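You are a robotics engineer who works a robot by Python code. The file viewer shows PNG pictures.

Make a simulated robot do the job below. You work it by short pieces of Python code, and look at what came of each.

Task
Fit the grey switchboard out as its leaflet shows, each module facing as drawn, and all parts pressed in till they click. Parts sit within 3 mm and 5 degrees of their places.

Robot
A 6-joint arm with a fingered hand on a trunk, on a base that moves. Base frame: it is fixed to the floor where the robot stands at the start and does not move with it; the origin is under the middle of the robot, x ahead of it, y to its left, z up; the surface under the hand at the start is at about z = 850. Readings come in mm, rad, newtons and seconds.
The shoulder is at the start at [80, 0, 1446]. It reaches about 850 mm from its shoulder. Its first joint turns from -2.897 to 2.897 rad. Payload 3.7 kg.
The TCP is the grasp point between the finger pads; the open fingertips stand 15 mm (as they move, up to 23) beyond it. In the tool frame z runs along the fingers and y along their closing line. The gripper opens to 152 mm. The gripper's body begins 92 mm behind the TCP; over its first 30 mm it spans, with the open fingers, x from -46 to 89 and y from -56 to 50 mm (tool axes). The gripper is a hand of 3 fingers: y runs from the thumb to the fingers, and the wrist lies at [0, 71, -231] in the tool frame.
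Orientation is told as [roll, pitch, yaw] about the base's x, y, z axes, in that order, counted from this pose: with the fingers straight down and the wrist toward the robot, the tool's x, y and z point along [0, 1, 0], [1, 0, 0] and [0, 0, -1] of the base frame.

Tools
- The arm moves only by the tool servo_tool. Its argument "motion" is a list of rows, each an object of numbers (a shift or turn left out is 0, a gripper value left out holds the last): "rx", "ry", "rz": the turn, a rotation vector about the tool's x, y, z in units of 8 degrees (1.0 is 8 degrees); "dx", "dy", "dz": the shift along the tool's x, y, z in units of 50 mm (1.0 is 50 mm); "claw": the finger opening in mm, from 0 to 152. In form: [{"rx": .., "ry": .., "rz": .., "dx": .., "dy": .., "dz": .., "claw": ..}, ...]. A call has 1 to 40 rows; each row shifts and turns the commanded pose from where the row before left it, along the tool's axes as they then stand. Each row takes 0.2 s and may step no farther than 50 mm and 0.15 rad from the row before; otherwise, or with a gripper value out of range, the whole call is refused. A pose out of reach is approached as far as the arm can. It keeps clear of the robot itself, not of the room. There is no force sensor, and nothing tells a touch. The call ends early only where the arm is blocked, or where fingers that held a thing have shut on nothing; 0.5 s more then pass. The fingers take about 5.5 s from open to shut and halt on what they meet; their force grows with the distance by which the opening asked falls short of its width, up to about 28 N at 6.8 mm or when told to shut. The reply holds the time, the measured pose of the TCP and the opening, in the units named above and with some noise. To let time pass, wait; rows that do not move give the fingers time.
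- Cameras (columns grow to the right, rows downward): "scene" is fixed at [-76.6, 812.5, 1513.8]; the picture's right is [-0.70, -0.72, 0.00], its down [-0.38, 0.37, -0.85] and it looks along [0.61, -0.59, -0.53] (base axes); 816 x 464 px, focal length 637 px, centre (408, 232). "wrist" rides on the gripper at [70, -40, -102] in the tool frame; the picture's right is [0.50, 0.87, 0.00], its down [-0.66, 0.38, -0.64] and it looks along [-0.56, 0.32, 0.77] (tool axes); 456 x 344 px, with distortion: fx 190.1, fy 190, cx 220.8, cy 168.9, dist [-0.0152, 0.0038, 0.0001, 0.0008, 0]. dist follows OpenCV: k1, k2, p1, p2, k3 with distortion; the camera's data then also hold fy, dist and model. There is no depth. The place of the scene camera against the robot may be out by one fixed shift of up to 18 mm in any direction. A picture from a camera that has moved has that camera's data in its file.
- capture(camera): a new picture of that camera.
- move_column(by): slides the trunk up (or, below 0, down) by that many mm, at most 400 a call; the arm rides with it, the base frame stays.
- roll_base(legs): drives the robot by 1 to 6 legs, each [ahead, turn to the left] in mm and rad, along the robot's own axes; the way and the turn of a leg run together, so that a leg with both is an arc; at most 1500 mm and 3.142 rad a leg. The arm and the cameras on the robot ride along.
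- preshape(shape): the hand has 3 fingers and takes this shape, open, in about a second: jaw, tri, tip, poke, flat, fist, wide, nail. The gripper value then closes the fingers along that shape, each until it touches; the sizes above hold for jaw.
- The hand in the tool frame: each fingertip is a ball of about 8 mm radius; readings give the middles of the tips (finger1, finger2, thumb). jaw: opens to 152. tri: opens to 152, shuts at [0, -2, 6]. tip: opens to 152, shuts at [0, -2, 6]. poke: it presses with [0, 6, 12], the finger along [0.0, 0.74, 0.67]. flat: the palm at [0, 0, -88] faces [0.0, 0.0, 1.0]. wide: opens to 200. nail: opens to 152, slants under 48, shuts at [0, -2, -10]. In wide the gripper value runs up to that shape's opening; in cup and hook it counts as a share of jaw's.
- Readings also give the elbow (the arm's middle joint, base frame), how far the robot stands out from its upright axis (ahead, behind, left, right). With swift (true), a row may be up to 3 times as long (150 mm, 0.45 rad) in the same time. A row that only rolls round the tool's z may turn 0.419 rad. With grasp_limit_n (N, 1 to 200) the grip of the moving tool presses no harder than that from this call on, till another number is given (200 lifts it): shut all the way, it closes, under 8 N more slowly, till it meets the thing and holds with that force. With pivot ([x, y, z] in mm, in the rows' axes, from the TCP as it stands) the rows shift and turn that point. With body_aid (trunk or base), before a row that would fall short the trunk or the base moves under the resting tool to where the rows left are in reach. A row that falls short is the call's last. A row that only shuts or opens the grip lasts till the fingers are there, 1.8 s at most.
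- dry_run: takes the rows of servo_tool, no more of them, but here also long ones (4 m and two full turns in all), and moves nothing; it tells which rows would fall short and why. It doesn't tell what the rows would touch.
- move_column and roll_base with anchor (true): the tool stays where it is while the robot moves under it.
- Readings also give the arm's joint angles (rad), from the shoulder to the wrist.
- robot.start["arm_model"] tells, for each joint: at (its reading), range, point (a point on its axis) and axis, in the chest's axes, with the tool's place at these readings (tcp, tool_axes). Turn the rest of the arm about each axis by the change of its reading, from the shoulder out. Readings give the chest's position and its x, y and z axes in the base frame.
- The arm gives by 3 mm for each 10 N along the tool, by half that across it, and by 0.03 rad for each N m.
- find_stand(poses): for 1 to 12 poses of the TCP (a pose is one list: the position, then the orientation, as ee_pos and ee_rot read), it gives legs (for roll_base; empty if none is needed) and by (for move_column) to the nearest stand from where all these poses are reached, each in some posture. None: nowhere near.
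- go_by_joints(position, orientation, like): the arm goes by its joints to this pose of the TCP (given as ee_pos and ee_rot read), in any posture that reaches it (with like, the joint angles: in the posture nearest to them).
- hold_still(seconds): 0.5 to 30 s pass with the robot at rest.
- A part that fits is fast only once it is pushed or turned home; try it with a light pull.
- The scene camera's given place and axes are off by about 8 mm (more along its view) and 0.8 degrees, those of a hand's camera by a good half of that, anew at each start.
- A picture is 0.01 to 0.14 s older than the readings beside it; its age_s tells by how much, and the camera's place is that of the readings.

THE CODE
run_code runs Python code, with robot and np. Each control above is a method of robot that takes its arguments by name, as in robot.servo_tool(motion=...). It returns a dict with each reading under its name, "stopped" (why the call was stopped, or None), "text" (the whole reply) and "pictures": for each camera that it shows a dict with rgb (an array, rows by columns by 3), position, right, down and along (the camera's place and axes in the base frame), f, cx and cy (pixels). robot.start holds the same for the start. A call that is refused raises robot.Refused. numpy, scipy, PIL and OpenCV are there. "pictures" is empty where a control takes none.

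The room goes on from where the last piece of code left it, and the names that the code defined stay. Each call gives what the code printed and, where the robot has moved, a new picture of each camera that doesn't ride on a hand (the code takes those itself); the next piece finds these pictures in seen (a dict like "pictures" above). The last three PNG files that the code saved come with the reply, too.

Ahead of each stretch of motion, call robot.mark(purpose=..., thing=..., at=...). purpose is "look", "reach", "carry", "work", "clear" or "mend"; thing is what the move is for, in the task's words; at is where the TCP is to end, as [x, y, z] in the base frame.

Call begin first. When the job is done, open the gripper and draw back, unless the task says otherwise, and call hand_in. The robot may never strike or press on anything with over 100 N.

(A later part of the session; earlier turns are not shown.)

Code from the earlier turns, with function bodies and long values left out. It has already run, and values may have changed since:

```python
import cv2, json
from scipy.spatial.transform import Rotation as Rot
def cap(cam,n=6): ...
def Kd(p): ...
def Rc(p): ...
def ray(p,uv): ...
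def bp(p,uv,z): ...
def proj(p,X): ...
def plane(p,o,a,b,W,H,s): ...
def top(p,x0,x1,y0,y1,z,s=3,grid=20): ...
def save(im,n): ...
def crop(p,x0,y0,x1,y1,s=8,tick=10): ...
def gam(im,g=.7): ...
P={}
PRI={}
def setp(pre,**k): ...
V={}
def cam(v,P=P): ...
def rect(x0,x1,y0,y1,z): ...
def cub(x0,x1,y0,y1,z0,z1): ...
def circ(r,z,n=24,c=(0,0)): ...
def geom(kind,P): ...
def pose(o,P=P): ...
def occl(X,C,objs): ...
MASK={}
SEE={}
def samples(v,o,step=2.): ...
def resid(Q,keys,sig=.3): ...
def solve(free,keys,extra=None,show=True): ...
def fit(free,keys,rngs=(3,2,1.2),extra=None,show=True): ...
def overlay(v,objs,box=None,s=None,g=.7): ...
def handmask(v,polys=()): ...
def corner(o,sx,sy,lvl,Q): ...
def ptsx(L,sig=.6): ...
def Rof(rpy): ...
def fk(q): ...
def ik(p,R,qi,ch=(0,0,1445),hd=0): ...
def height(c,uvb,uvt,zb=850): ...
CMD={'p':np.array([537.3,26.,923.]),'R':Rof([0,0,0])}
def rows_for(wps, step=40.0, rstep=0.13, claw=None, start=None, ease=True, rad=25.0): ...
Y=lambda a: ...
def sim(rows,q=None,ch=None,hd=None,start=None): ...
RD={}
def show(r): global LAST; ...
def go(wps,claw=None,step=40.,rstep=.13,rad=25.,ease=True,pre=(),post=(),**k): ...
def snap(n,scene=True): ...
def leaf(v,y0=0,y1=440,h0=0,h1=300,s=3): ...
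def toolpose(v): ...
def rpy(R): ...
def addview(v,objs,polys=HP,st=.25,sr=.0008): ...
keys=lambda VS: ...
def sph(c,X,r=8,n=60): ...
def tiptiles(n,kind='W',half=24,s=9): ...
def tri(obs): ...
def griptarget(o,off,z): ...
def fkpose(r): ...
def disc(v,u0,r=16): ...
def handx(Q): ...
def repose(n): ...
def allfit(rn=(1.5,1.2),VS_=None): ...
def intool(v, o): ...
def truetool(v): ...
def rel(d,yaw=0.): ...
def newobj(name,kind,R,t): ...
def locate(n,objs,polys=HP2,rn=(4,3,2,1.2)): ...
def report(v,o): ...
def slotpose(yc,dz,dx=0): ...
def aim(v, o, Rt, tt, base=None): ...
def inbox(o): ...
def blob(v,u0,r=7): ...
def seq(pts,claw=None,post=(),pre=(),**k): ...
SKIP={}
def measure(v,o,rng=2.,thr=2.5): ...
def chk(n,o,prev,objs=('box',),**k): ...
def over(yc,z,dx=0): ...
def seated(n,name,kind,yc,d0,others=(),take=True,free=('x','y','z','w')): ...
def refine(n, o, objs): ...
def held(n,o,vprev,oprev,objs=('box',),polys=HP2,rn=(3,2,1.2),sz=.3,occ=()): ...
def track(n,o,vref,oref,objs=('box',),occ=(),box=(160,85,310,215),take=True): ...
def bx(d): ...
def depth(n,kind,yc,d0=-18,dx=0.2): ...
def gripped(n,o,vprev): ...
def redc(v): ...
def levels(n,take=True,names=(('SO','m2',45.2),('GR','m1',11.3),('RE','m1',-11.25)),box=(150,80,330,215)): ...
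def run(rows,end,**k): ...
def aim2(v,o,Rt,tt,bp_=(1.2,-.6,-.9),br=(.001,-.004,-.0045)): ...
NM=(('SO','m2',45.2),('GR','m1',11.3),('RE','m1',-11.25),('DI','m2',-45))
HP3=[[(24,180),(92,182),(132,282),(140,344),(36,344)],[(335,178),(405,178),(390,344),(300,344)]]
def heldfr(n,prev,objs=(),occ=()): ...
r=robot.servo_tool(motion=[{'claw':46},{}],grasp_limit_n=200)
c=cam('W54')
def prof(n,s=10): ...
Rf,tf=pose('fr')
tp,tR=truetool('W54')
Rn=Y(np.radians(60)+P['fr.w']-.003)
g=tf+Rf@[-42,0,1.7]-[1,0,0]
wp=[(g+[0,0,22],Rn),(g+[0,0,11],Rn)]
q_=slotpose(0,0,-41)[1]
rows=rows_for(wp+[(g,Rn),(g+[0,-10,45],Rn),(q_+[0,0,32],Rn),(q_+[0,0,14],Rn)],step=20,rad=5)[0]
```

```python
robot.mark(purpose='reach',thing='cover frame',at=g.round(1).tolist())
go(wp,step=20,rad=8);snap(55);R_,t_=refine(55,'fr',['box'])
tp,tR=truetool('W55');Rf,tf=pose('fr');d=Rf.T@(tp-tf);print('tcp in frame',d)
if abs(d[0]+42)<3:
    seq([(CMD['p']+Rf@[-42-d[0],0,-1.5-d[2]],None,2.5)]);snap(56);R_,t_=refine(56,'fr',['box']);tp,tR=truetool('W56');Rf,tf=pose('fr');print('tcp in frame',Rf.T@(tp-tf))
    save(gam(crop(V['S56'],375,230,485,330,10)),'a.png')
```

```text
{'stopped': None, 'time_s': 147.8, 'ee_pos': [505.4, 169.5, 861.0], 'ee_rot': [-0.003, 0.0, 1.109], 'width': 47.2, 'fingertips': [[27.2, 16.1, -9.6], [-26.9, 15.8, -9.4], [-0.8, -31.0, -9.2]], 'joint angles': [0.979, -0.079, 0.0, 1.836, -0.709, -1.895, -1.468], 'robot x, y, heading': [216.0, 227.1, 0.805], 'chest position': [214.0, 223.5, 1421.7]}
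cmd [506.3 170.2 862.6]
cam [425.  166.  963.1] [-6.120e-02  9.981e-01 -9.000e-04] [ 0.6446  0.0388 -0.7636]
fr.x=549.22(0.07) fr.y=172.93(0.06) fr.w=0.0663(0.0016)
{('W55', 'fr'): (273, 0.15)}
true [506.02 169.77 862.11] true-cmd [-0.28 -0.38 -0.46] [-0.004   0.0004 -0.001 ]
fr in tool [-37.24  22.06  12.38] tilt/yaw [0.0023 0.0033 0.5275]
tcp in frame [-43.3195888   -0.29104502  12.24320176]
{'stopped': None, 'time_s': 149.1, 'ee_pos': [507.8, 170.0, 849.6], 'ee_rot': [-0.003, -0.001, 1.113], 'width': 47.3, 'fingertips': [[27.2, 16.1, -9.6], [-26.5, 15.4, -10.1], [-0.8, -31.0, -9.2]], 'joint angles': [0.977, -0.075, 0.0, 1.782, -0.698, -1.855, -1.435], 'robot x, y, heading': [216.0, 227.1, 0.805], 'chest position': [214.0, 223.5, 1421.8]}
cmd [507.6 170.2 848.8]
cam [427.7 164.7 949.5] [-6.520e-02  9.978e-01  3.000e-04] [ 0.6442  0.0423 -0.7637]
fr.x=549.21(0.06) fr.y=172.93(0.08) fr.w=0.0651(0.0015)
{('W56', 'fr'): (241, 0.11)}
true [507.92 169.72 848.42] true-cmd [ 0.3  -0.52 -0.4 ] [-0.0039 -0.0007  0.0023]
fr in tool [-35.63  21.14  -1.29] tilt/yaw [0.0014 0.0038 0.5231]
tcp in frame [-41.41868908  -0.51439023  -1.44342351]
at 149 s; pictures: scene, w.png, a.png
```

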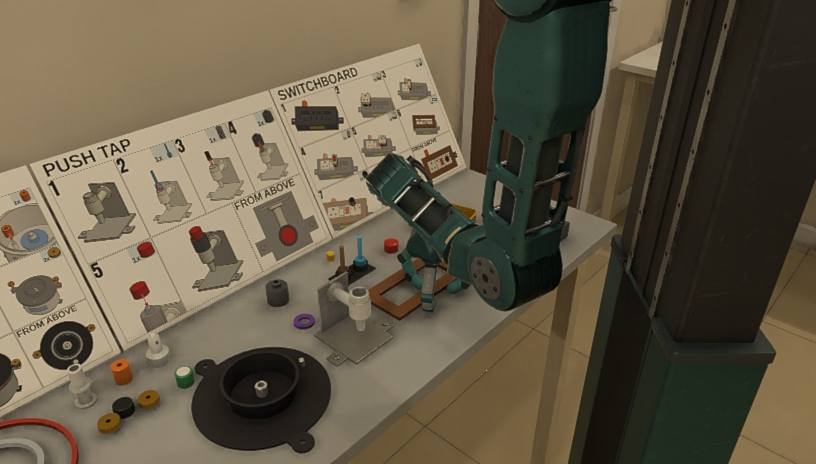

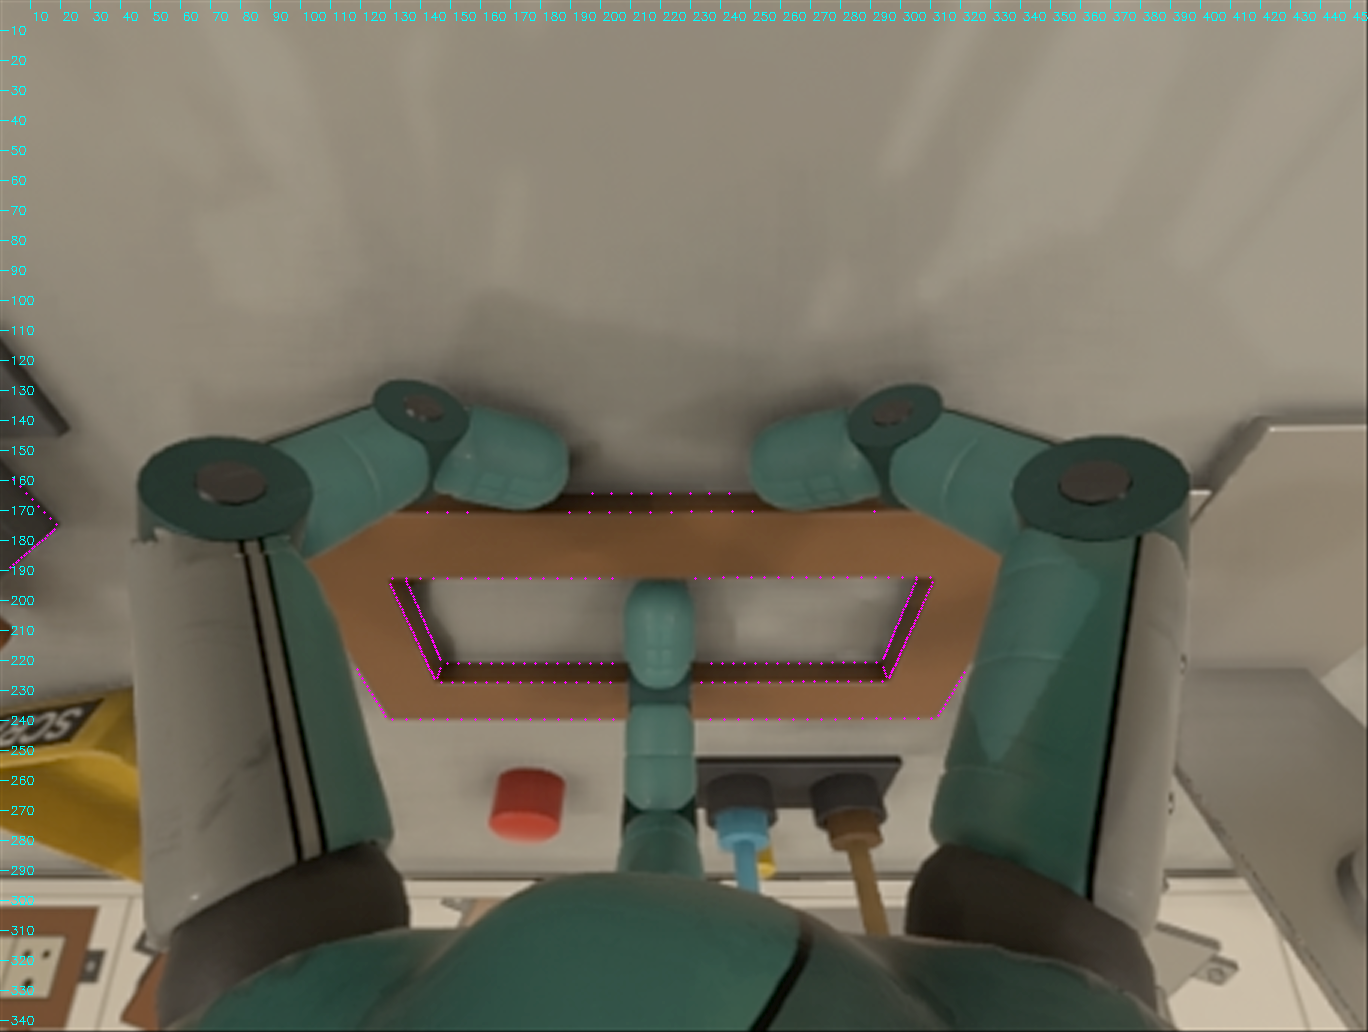

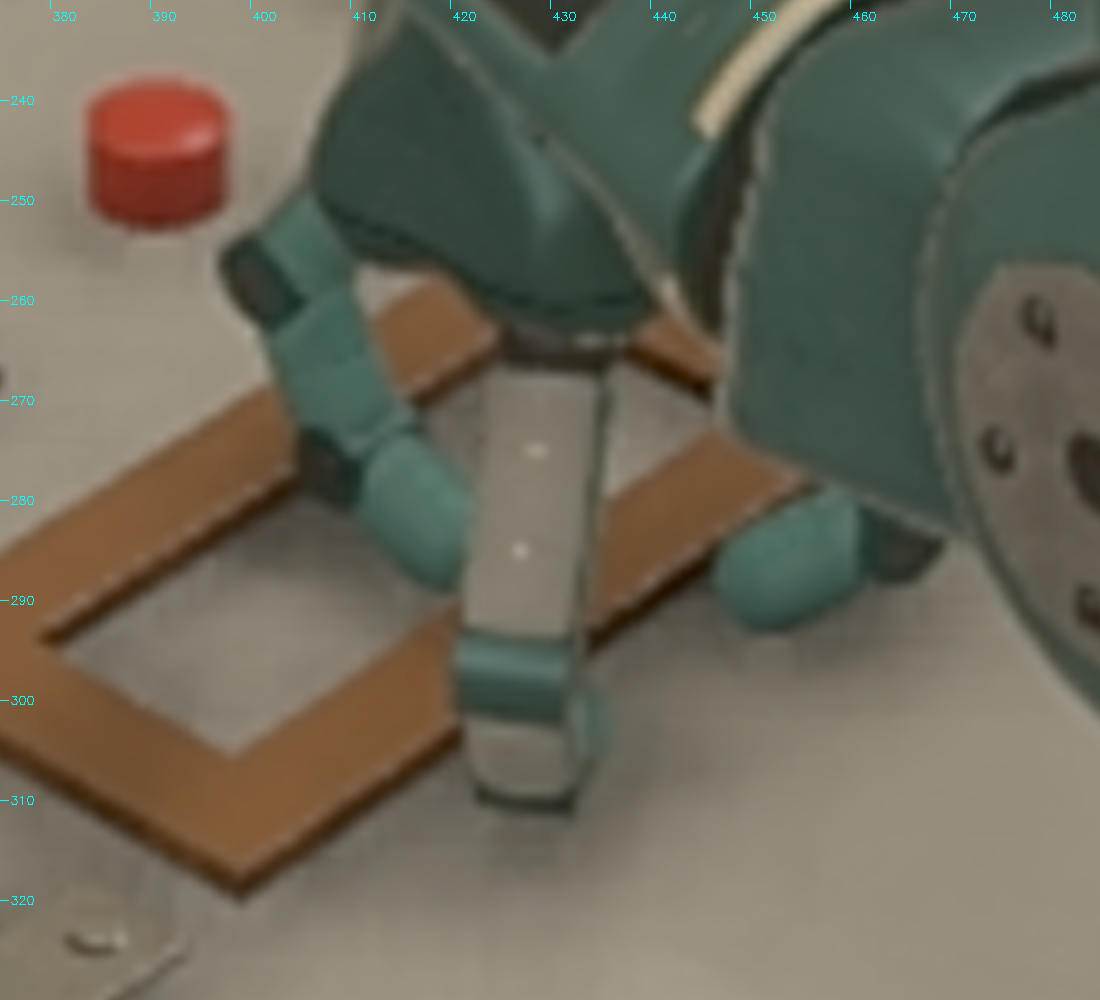

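```python
seq([(CMD['p']-[0,0,4.3],None,2.2)]);snap(57);R_,t_=refine(57,'fr',['box']);tp,tR=truetool('W57');Rf,tf=pose('fr');print('tcp in frame',Rf.T@(tp-tf))
save(gam(crop(V['S57'],375,230,485,330,10)),'a.png')
```

```text
{'stopped': None, 'time_s': 149.9, 'ee_pos': [506.9, 170.0, 847.8], 'ee_rot': [-0.008, -0.001, 1.114], 'width': 47.7, 'fingertips': [[27.2, 16.7, -10.9], [-26.5, 15.4, -10.1], [-0.8, -31.0, -9.2]], 'joint angles': [0.977, -0.077, 0.0, 1.778, -0.698, -1.85, -1.429], 'robot x, y, heading': [216.0, 227.1, 0.805], 'chest position': [211.4, 223.3, 1421.3]}
cmd [507.6 170.2 844.5]
cam [427.1 166.6 949.5] [-0.0643  0.9979 -0.0022] [ 0.6472  0.04   -0.7613]
fr.x=549.21(0.07) fr.y=172.92(0.08) fr.w=0.0661(0.0016)
{('W57', 'fr'): (238, 0.2)}
true [508.14 169.85 847.67] true-cmd [ 0.52 -0.39  3.15] [-0.0076 -0.0011  0.0013]
fr in tool [-35.48  20.95  -1.9 ] tilt/yaw [0.0029 0.0071 0.5251]
tcp in frame [-41.18438705  -0.35088546  -2.19386003]
at 150 s; pictures: scene, w.png, a.png
```

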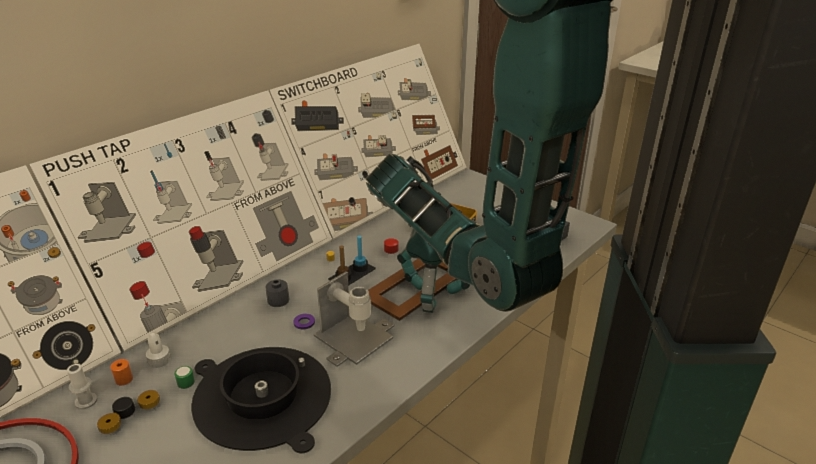

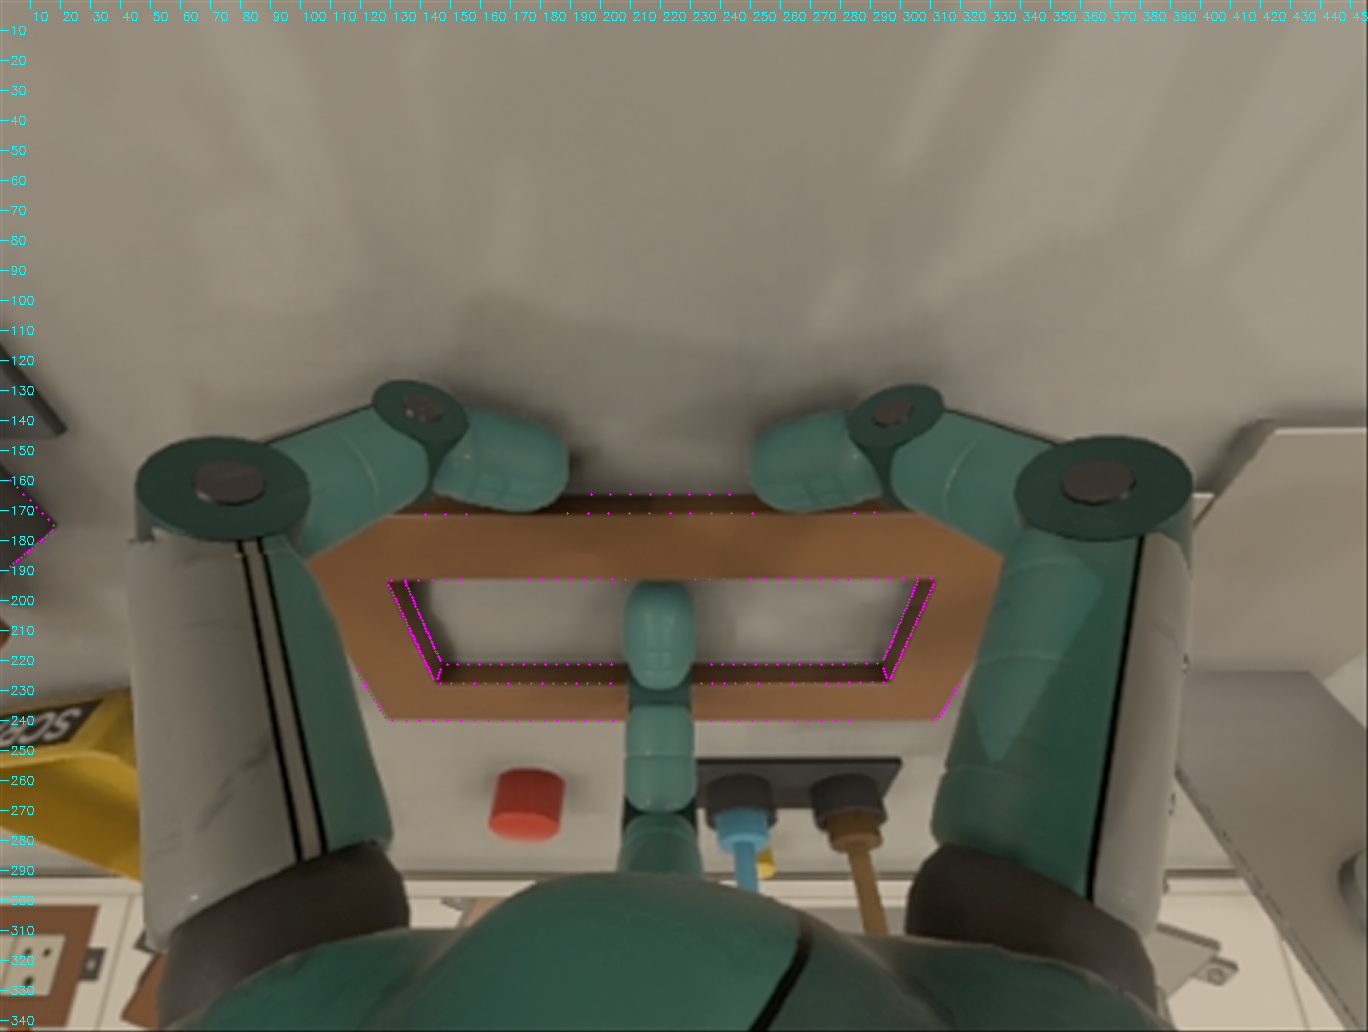

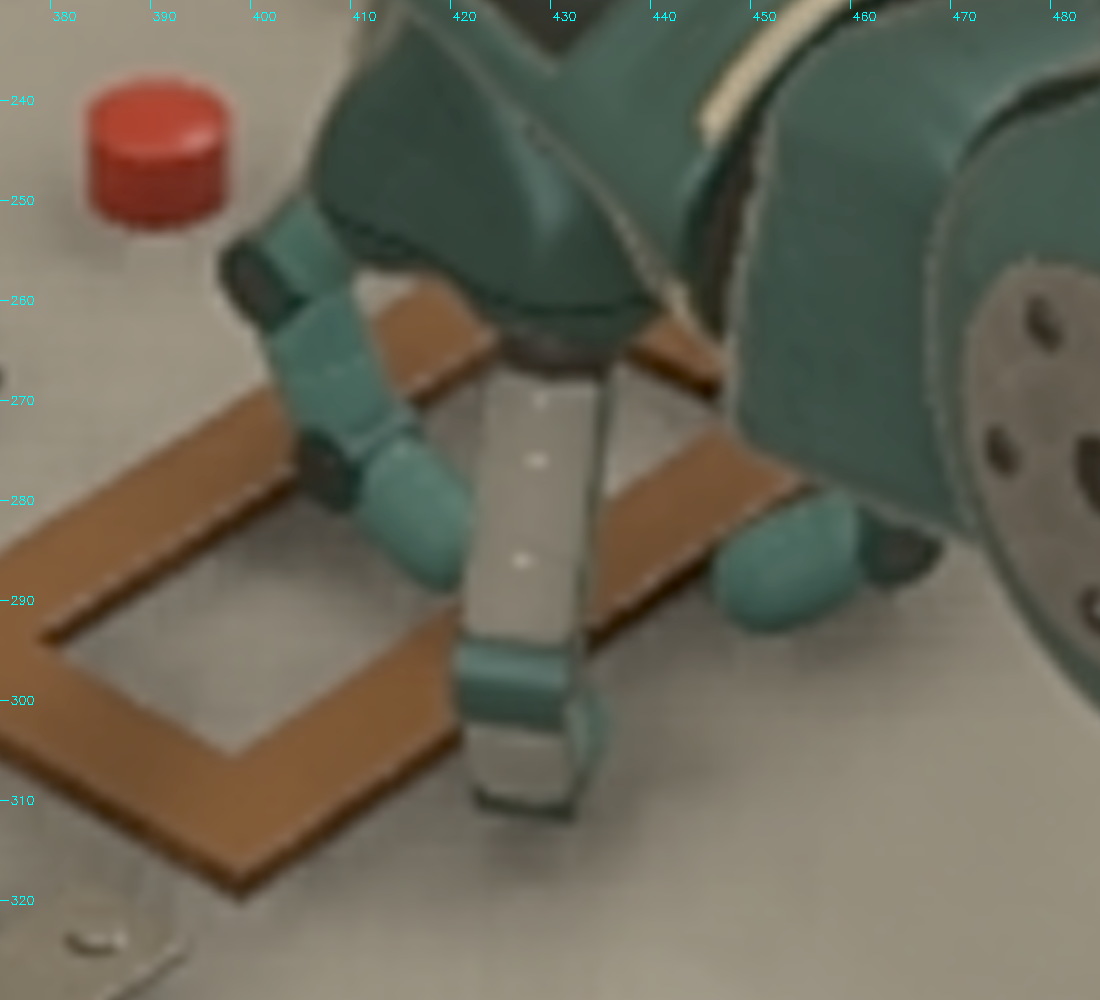

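```python
r=robot.servo_tool(motion=[{'claw':0},{},{}],grasp_limit_n=7);show(r);snap(58)
newobj('fr57','frame',*pose('fr'));heldfr(58,57)
save(overlay('W58',['fr58'],(80,110,360,270),5),'w.png');save(gam(crop(V['S58'],365,230,485,330,10)),'a.png')
```

```text
{'stopped': None, 'time_s': 152.1, 'ee_pos': [507.2, 170.3, 846.8], 'ee_rot': [-0.004, -0.002, 1.113], 'width': 31.6, 'fingertips': [[16.9, 9.2, -11.6], [-22.4, 11.6, -11.9], [0.1, -21.9, -12.8]], 'joint angles': [0.977, -0.077, 0.0, 1.773, -0.696, -1.848, -1.429], 'robot x, y, heading': [216.0, 227.1, 0.805], 'chest position': [211.6, 223.7, 1421.1]}
cam [426.9 166.  949. ] [-0.0656  0.9979 -0.0014] [ 0.6461  0.0414 -0.7622]
fr58.x=551.71(0.30) fr58.y=174.35(0.24) fr58.z=847.93(0.22) fr58.r=-0.0067(0.0043) fr58.p=-0.0267(0.0024) fr58.w=0.0027(0.0060)
{('W58', 'fr58'): (195, 0.2)}
fr58 in tool [-38.74  22.99  -1.07] tilt/yaw [-0.0062 -0.0222  0.4603]
fr58 in box (bottom centre, z over top) [ 77.46 234.46 -32.85] [-0.0067 -0.0267 -0.0661]
true [506.81 170.84 846.67] true-cmd [-0.81  0.6   2.15] [-0.0042 -0.0015  0.0026]
at 152 s; pictures: scene, w.png, a.png
```

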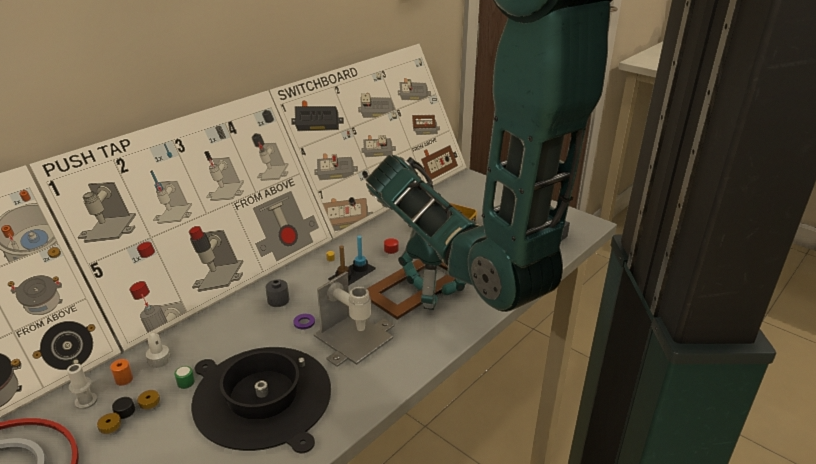

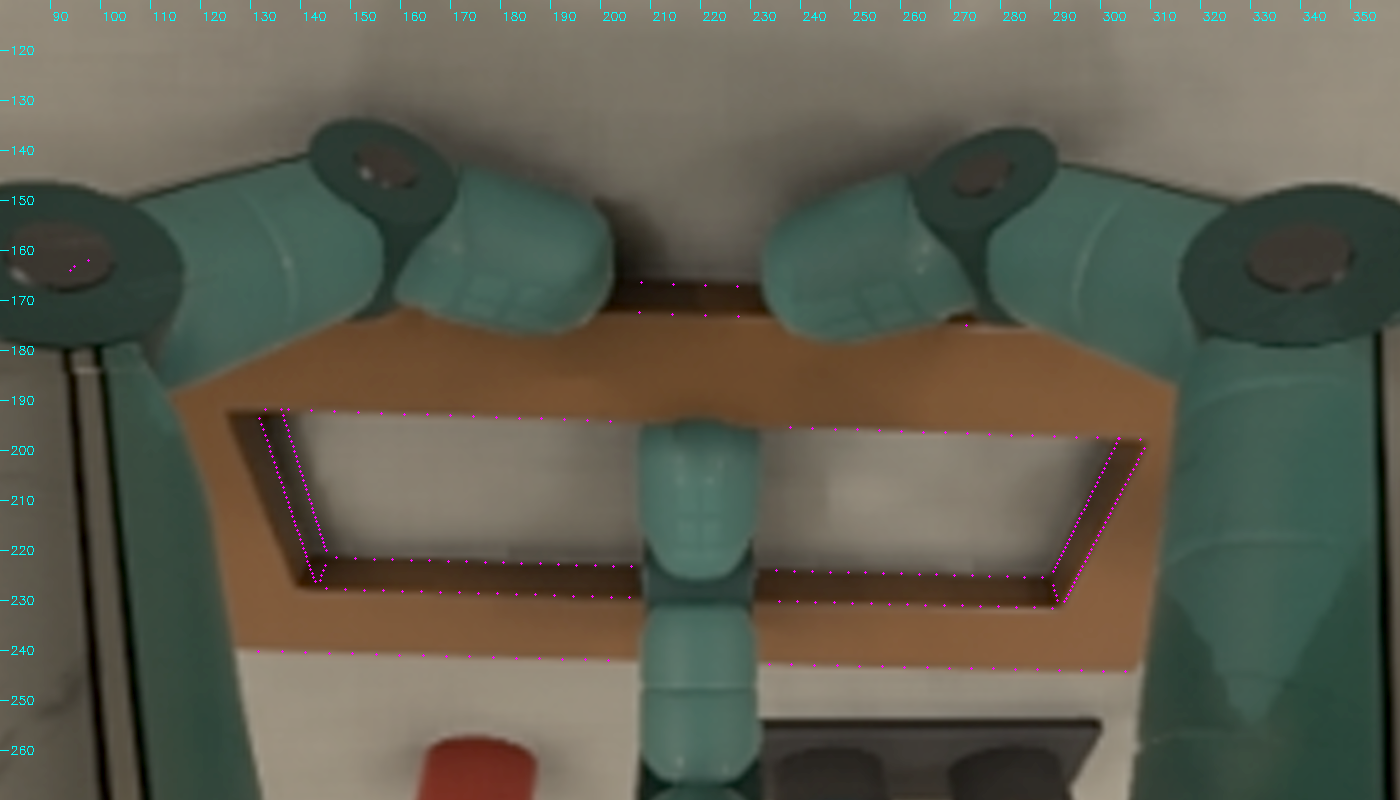

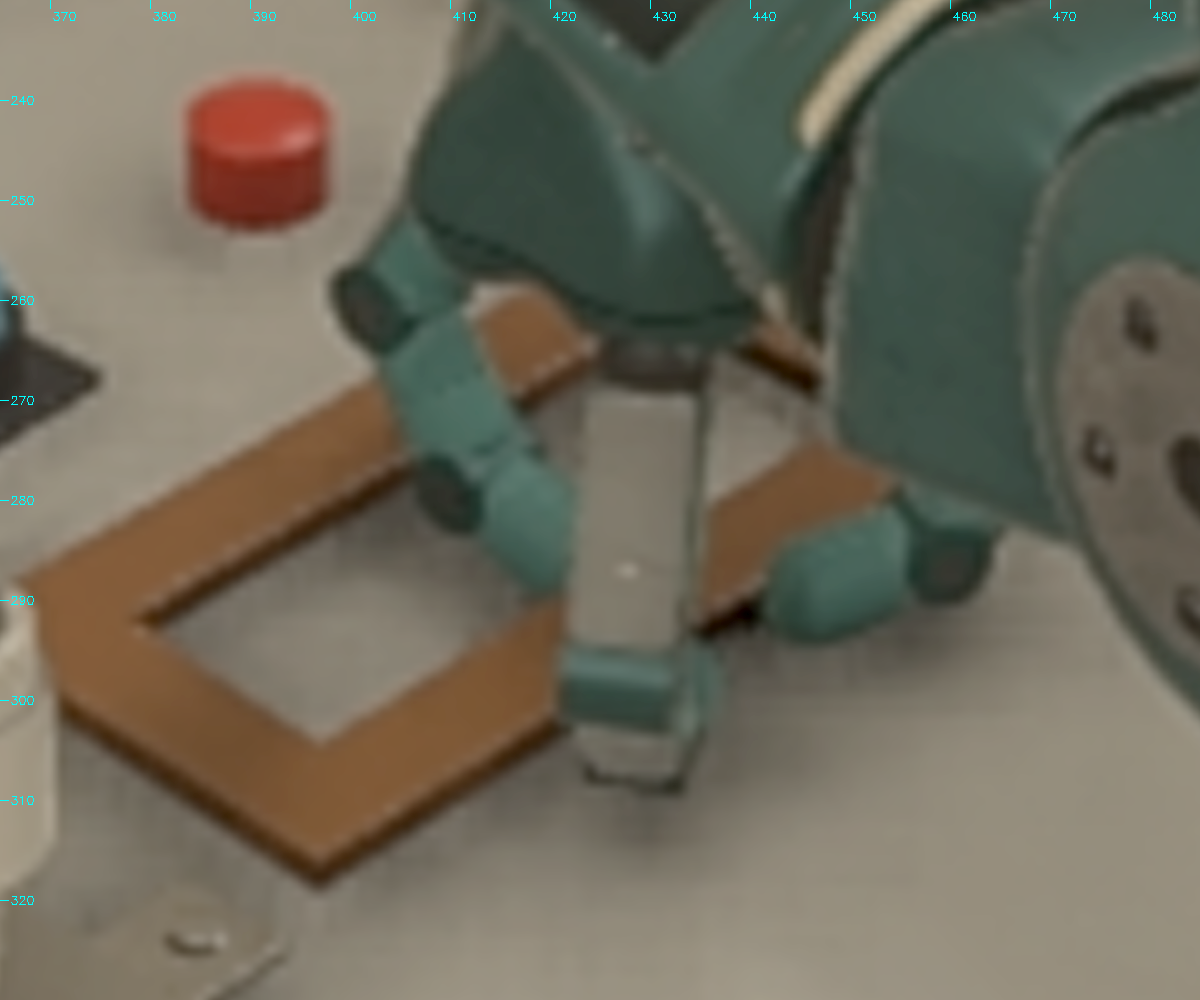

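```python
def coarse(v,o):
    im=V[v]['rgb'].astype(float);m=(((im[...,0]-im[...,2])/(im[...,0]+im[...,2]+1)>.27)&(im[...,1]/(im[...,0]+1)>.4)&(im[...,1]/(im[...,0]+1)<.75)).astype(np.float32);ok=(~MASK[v]).astype(np.float32)
    c=cam(v);ks=[o+'.'+a for a in'xyzrpw'];x0=np.array([P[k] for k in ks]);sc=np.array([1,1,1,.01,.01,.01]);bxs=geom('frame',P)[1]
    def f(x,s):
        Q=dict(P);Q.update(zip(ks,x0+x*sc));R,t=pose(o,Q);M=np.zeros(m.shape,np.uint8)
        for b in bxs:
            X=np.array([[i,j,k] for i in b[:2] for j in b[2:4] for k in b[4:]])@R.T+t;cv2.fillConvexPoly(M,cv2.convexHull((proj(c,X)*16).astype(np.int32)),255,cv2.LINE_AA,4)
        return cv2.GaussianBlur((M.astype(np.float32)/255-m)*ok,(0,0),s)[::3,::3].ravel().astype(float)
    x=np.zeros(6)
    for s in(6,6,4,4,3,3,2,2):
        J=np.array([(f(x+e*.7,s)-f(x-e*.7,s))/1.4 for e in np.eye(6)]).T;x-=np.linalg.solve(J.T@J+.01*np.eye(6),J.T@f(x,s))
    P.update(zip(ks,x0+x*sc))
def heldfr(n,prev,objs=(),occ=(),box=(80,110,360,270)):
    v='W%d'%n;o='fr%d'%n;Ro,to=intool('W%d'%prev,'fr%d'%prev);repose(n);addview(v,[*objs,*occ],HP3,st=.8,sr=.001)
    p,R=truetool(v);newobj(o,'frame',R@Ro,p+R@to);SEE[v].append(o);coarse(v,o);fit([o+'.'],[(v,o)],(2.5,1.5,1.2),show=False)
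    if objs:
        Ro,to=intool(v,o);fit([v+'.'],[(v,b) for b in objs],(3,2,1.2));p,R=truetool(v);newobj(o,'frame',R@Ro,p+R@to)
    report(v,o);inbox(o)
    print('true',p.round(2),'true-cmd',(p-RD[n][1]).round(2),(rpy(R)-rpy(RD[n][2])).round(4));save(overlay(v,SEE[v],box,1400/(box[2]-box[0])),'w.png')
heldfr(58,57)
robot.mark(purpose='carry',thing='cover frame',at=(q_+[0,0,12]).round(1).tolist())
seq([(CMD['p']+[0,0,13],None,4.5)]);snap(59);heldfr(59,58);save(gam(crop(V['S59'],365,230,485,330,10)),'a.png')
```

```text
fr58 in tool [-36.38  18.84  -4.08] tilt/yaw [-1.000e-04 -1.400e-03  4.694e-01]
fr58 in box (bottom centre, z over top) [ 73.32 232.06 -29.85] [-0.0007 -0.0059 -0.057 ]
true [506.81 170.84 846.67] true-cmd [-0.81  0.6   2.15] [-0.0042 -0.0015  0.0026]
{'stopped': None, 'time_s': 153.1, 'ee_pos': [506.7, 170.9, 857.8], 'ee_rot': [-0.002, 0.001, 1.111], 'width': 29.7, 'fingertips': [[16.4, 8.9, -10.9], [-22.0, 12.9, -11.2], [0.4, -22.0, -10.9]], 'joint angles': [0.974, -0.075, 0.0, 1.817, -0.705, -1.885, -1.457], 'robot x, y, heading': [216.0, 227.1, 0.805], 'chest position': [213.5, 222.2, 1421.6]}
cmd [507.6 170.2 857.5]
cam [426.8 165.9 960.1] [-0.0652  0.9978 -0.0039] [ 0.644   0.0391 -0.7641]
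fr59 in tool [-36.41  18.96  -3.36] tilt/yaw [-3.000e-04  7.000e-04  4.744e-01]
fr59 in box (bottom centre, z over top) [ 73.96 231.89 -19.14] [-0.0023 -0.0019 -0.053 ]
true [507.36 170.64 858.17] true-cmd [-0.26  0.4   0.65] [-0.0032  0.0006  0.0017]
at 153 s; pictures: scene, w.png, a.png
```

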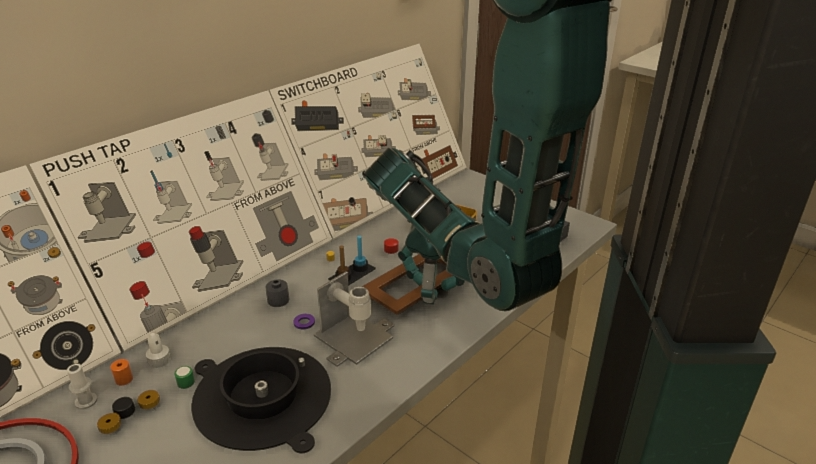

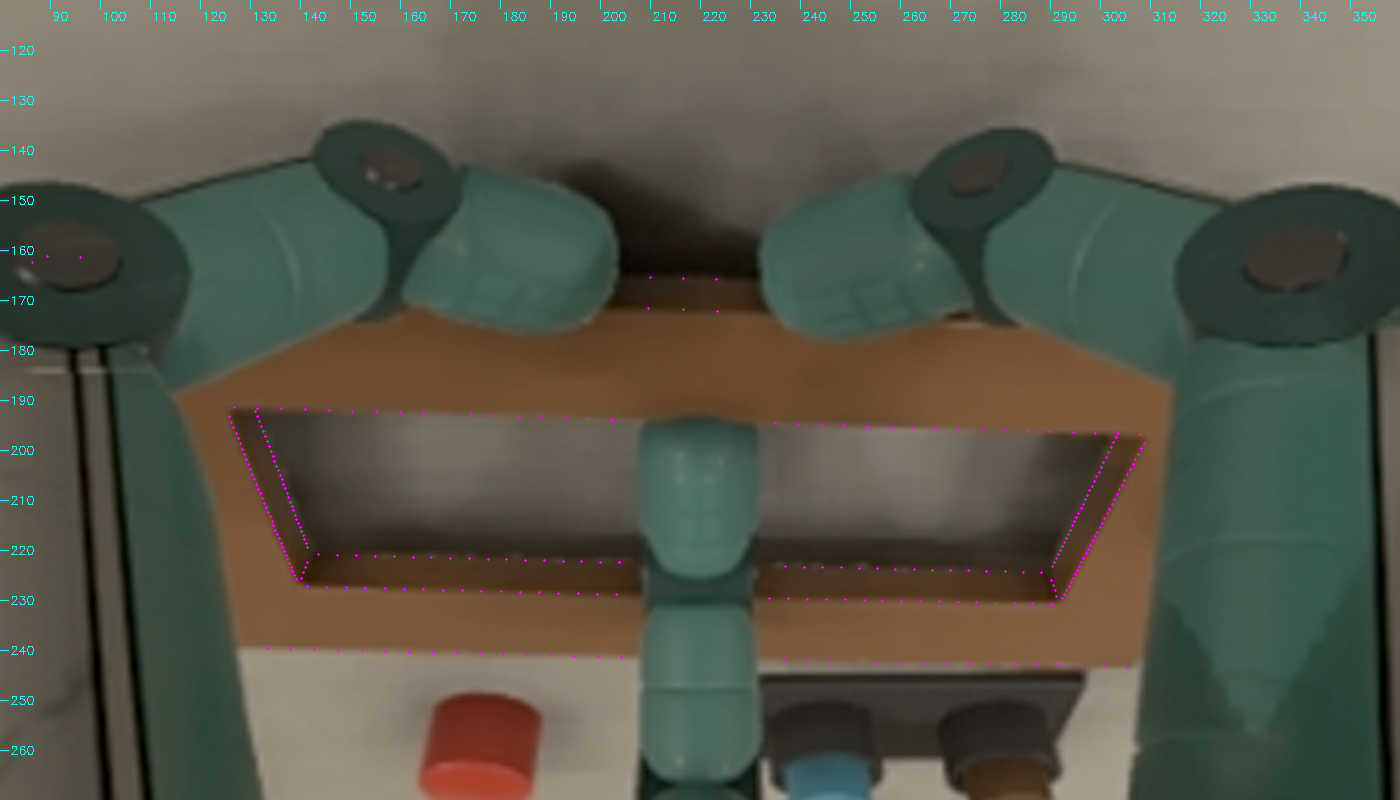

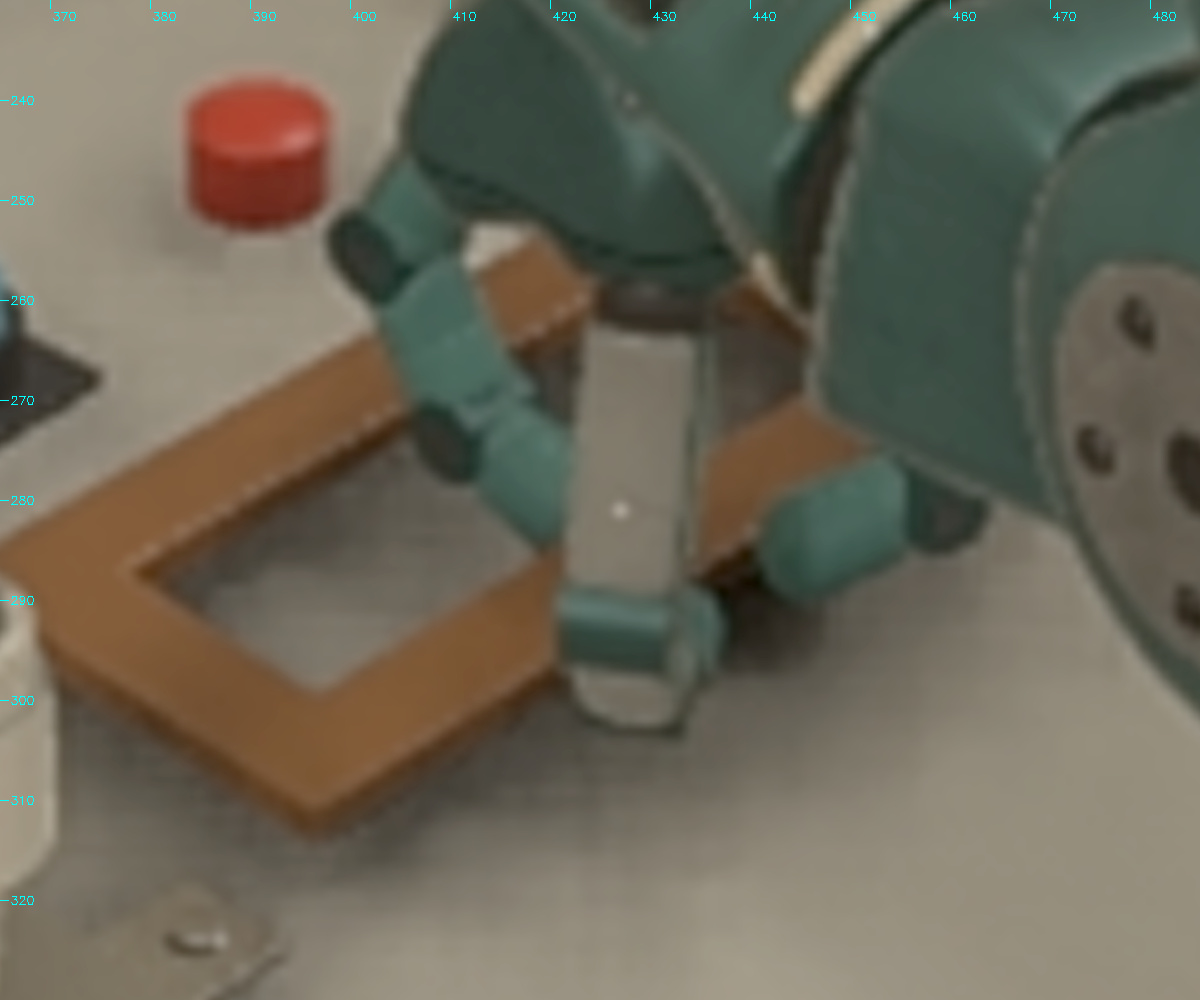

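```python
t=aim('W59','fr59',*slotpose(0,17));print(t[0],rpy(t[1]))
p=CMD['p'].copy()
wp=[(p+[-6,-25,30],Rot.from_euler('z',.04).as_matrix()@CMD['R']),((488,90,910),t[1]),(t[0]+[0,0,16],t[1])]
rows,end=rows_for(wp,step=18,rad=20);r2,end=rows_for([t],step=6,start=end);rows+=r2;o=sim(rows)[0];print([x[2] for x in o])
if min(x[2] for x in o)>-1.97:
    run(rows,end);snap(60)
    for o_,k,yc in NM: newobj(o_,k,*slotpose(yc,-19.1))
    heldfr(60,59,objs=['box'],occ=['SO','GR','RE','DI'])
```

```text
[449.56261065 -68.31666359 893.42839629] [ 0.00270881 -0.00133796  1.16353333]
[-1.89, -1.89, -1.88, -1.86, -1.84, -1.81, -1.78, -1.75, -1.71, -1.68, -1.64, -1.61, -1.58, -1.55, -1.52, -1.51, -1.5, -1.48, -1.47, -1.46]
{'stopped': None, 'time_s': 157.4, 'ee_pos': [449.1, -67.6, 892.0], 'ee_rot': [0.005, 0.001, 1.16], 'width': 29.7, 'fingertips': [[16.4, 8.9, -10.9], [-22.0, 12.9, -11.2], [0.4, -22.0, -10.9]], 'joint angles': [1.74, 0.166, 0.0, 1.662, -0.599, -1.459, -2.14], 'robot x, y, heading': [216.0, 227.1, 0.805], 'chest position': [213.5, 222.1, 1421.6]}
cmd [449.6 -68.3 893.4] []
cam [369.3 -76.1 995.3] [-0.1112  0.9938  0.0018] [ 0.6363  0.0726 -0.768 ]
W60.tx=-0.09(0.35) W60.ty=0.40(0.19) W60.tz=0.82(0.35) W60.rx=0.0001(0.0010) W60.ry=0.0000(0.0010) W60.rz=0.0002(0.0009)
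{('W60', 'box'): (70, 0.18)}
fr60 in tool [-36.37  18.96  -3.37] tilt/yaw [-0.0008  0.0018  0.4731]
fr60 in box (bottom centre, z over top) [ 0.24 -0.13 14.79] [ 0.001   0.0065 -0.0079]
true [449.87 -67.8  892.39] true-cmd [ 0.31  0.51 -1.03] [ 0.0024  0.0019 -0.0049]
at 157 s; pictures: scene, w.png
```

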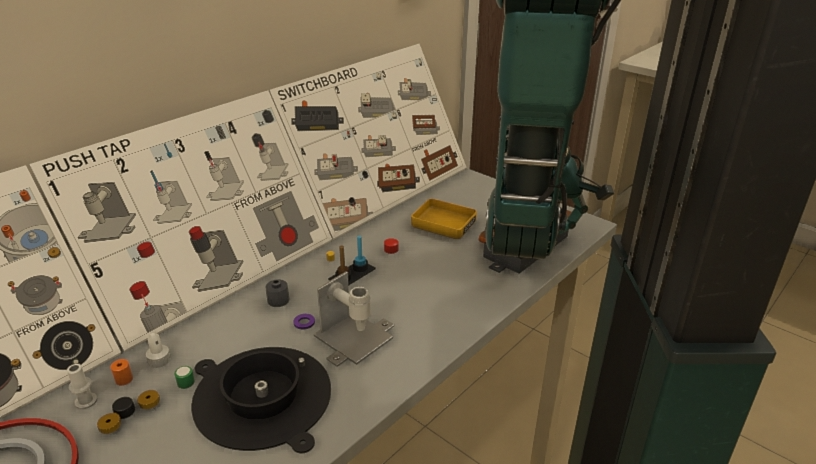

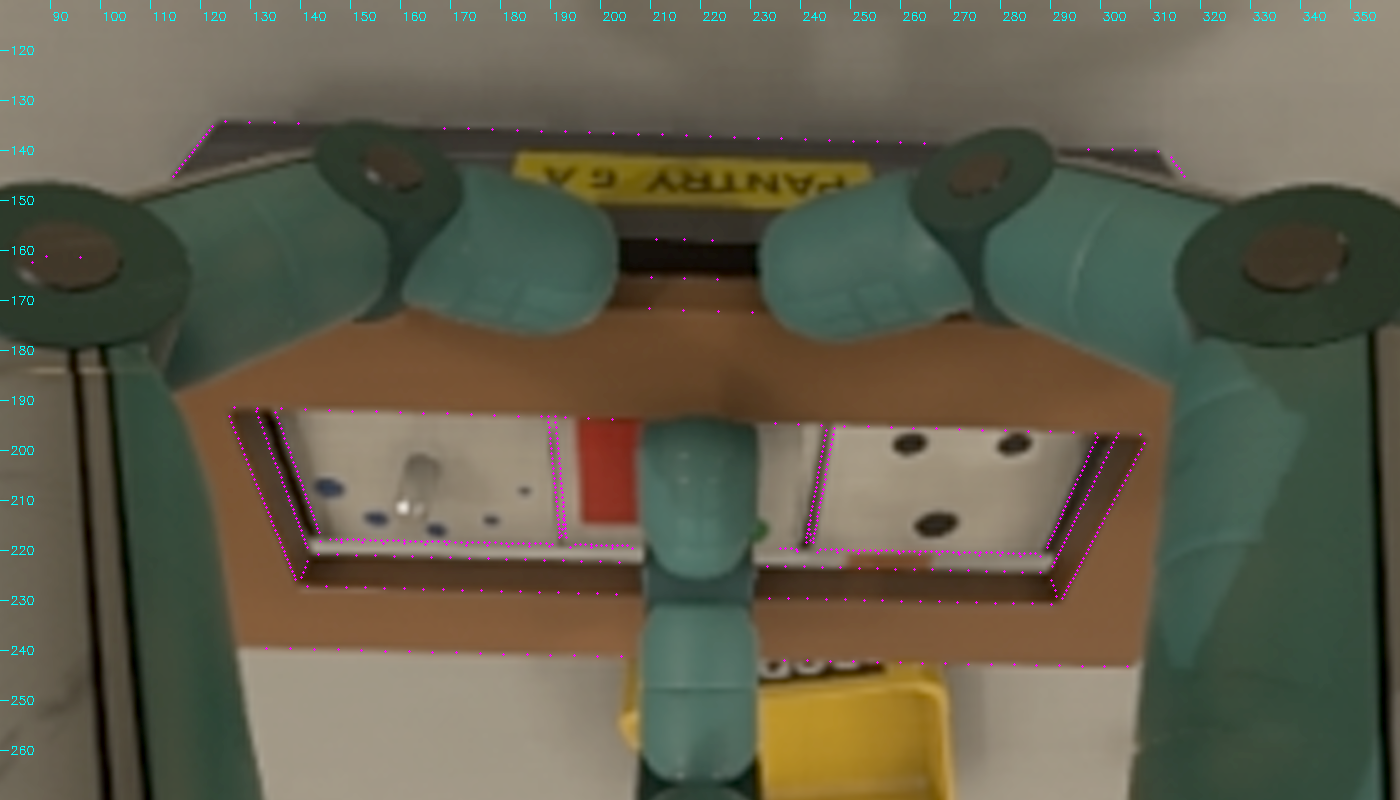

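```python
MODS=['SO','GR','RE','DI']
for o_ in MODS: SKIP[o_]=list(range(12,24))
SEE['S35']=['box','SO','GR','RE']
kk=[(v,o) for v in('W45','W44','W43','W42','S35') for o in('SO','GR','RE')]+[('W45','DI'),('W16','SO'),('W34','GR'),('W34','RE')]
SEE['W16']=['box','SO']
for o_ in MODS: PRI[o_+'.z']=(slotpose(0,-19.2)[1][2],.3)
fit([o+'.'+a for o in MODS for a in'xyz'],kk,(1.2,1.2),show=False)
for o_ in MODS: inbox(o_)
def relfr(n):
    v='W%d'%n;o='fr%d'%n;Ro,to=intool(v,o);fit([v+'.'],[(v,b) for b in['box']+MODS],(1,1));p,R=truetool(v);newobj(o,'frame',R@Ro,p+R@to);inbox(o)
relfr(60)
save(np.vstack([overlay('W60',SEE['W60'],(115,185,320,235),7),gam(crop(V['W60'],115,185,320,235,7))]),'a.png')
```

```text
SO in box (bottom centre, z over top) [  0.64  44.94 -19.34] [0. 0. 0.]
GR in box (bottom centre, z over top) [ 1.000e-02  9.890e+00 -1.883e+01] [0. 0. 0.]
RE in box (bottom centre, z over top) [ -0.13 -11.82 -18.69] [0. 0. 0.]
DI in box (bottom centre, z over top) [  0.24 -44.41 -19.2 ] [0. 0. 0.]
W60.tx=-0.22(0.20) W60.ty=0.23(0.19) W60.tz=1.17(0.21) W60.rx=0.0000(0.0010) W60.ry=0.0003(0.0010) W60.rz=0.0007(0.0008)
{('W60', 'box'): (64, 0.2), ('W60', 'SO'): (42, 0.27), ('W60', 'GR'): (14, 0.42), ('W60', 'RE'): (15, 0.2), ('W60', 'DI'): (21, 0.6)}
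fr60 in box (bottom centre, z over top) [ 0.34 -0.22 14.41] [ 0.0016  0.0065 -0.0081]
at 157 s; pictures: a.png
```

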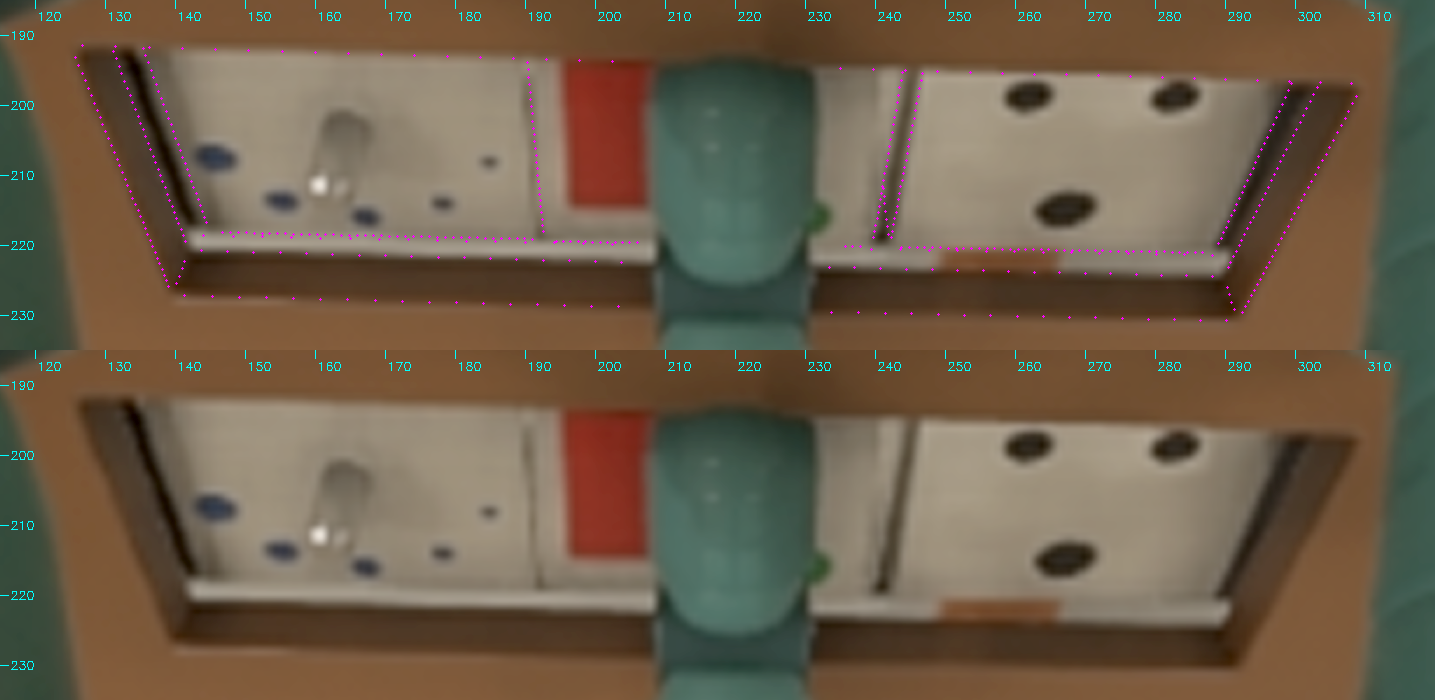

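```python
def frpose(x,y,z,pitch,yaw): Rt,tt=slotpose(y,z,x);return Rt@Rot.from_euler('xyz',[0,pitch,yaw]).as_matrix(),tt
t1=aim('W60','fr60',*frpose(1.1,.2,13.4,.025,-.002));t2=aim('W60','fr60',*frpose(1.0,.2,10.8,.065,-.002))
seq([(*t1,1),(*t2,.7)]);snap(61,False);heldfr(61,60,objs=['box'],occ=MODS);relfr(61)
save(np.vstack([overlay('W61',SEE['W61'],(115,185,320,235),7),gam(crop(V['W61'],115,185,320,235,7))]),'a.png')
```

```text
{'stopped': None, 'time_s': 158.2, 'ee_pos': [450.3, -69.4, 893.1], 'ee_rot': [0.054, 0.027, 1.172], 'width': 29.8, 'fingertips': [[16.4, 8.9, -10.9], [-20.9, 11.9, -11.4], [0.4, -22.0, -10.9]], 'joint angles': [1.709, 0.185, 0.0, 1.627, -0.648, -1.473, -2.143], 'robot x, y, heading': [216.0, 227.1, 0.805], 'chest position': [213.1, 222.6, 1421.7]}
cmd [450.1 -68.1 892.2]
cam [377.1 -76.9 999.2] [-0.1223  0.9925  0.0021] [ 0.5936  0.0748 -0.8013]
W61.tx=0.65(0.36) W61.ty=0.17(0.19) W61.tz=0.21(0.34) W61.rx=-0.0001(0.0010) W61.ry=0.0003(0.0010) W61.rz=0.0000(0.0009)
{('W61', 'box'): (60, 0.15)}
fr61 in tool [-40.13  18.72  -2.49] tilt/yaw [ 0.0055 -0.0553  0.4821]
fr61 in box (bottom centre, z over top) [ 4.28 -1.63 12.13] [0.0063 0.0038 0.0134]
true [450.62 -67.84 893.05] true-cmd [0.52 0.27 0.82] [-0.0013  0.      0.0014]
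W61.tx=0.39(0.18) W61.ty=0.14(0.18) W61.tz=0.29(0.18) W61.rx=-0.0001(0.0010) W61.ry=0.0003(0.0009) W61.rz=-0.0002(0.0008)
{('W61', 'box'): (63, 0.1), ('W61', 'SO'): (44, 0.19), ('W61', 'GR'): (14, 0.3), ('W61', 'RE'): (18, 0.1), ('W61', 'DI'): (21, 0.1)}
fr61 in box (bottom centre, z over top) [ 4.32 -1.87 12.05] [0.0062 0.0038 0.0136]
at 158 s; pictures: scene, w.png, a.png
```

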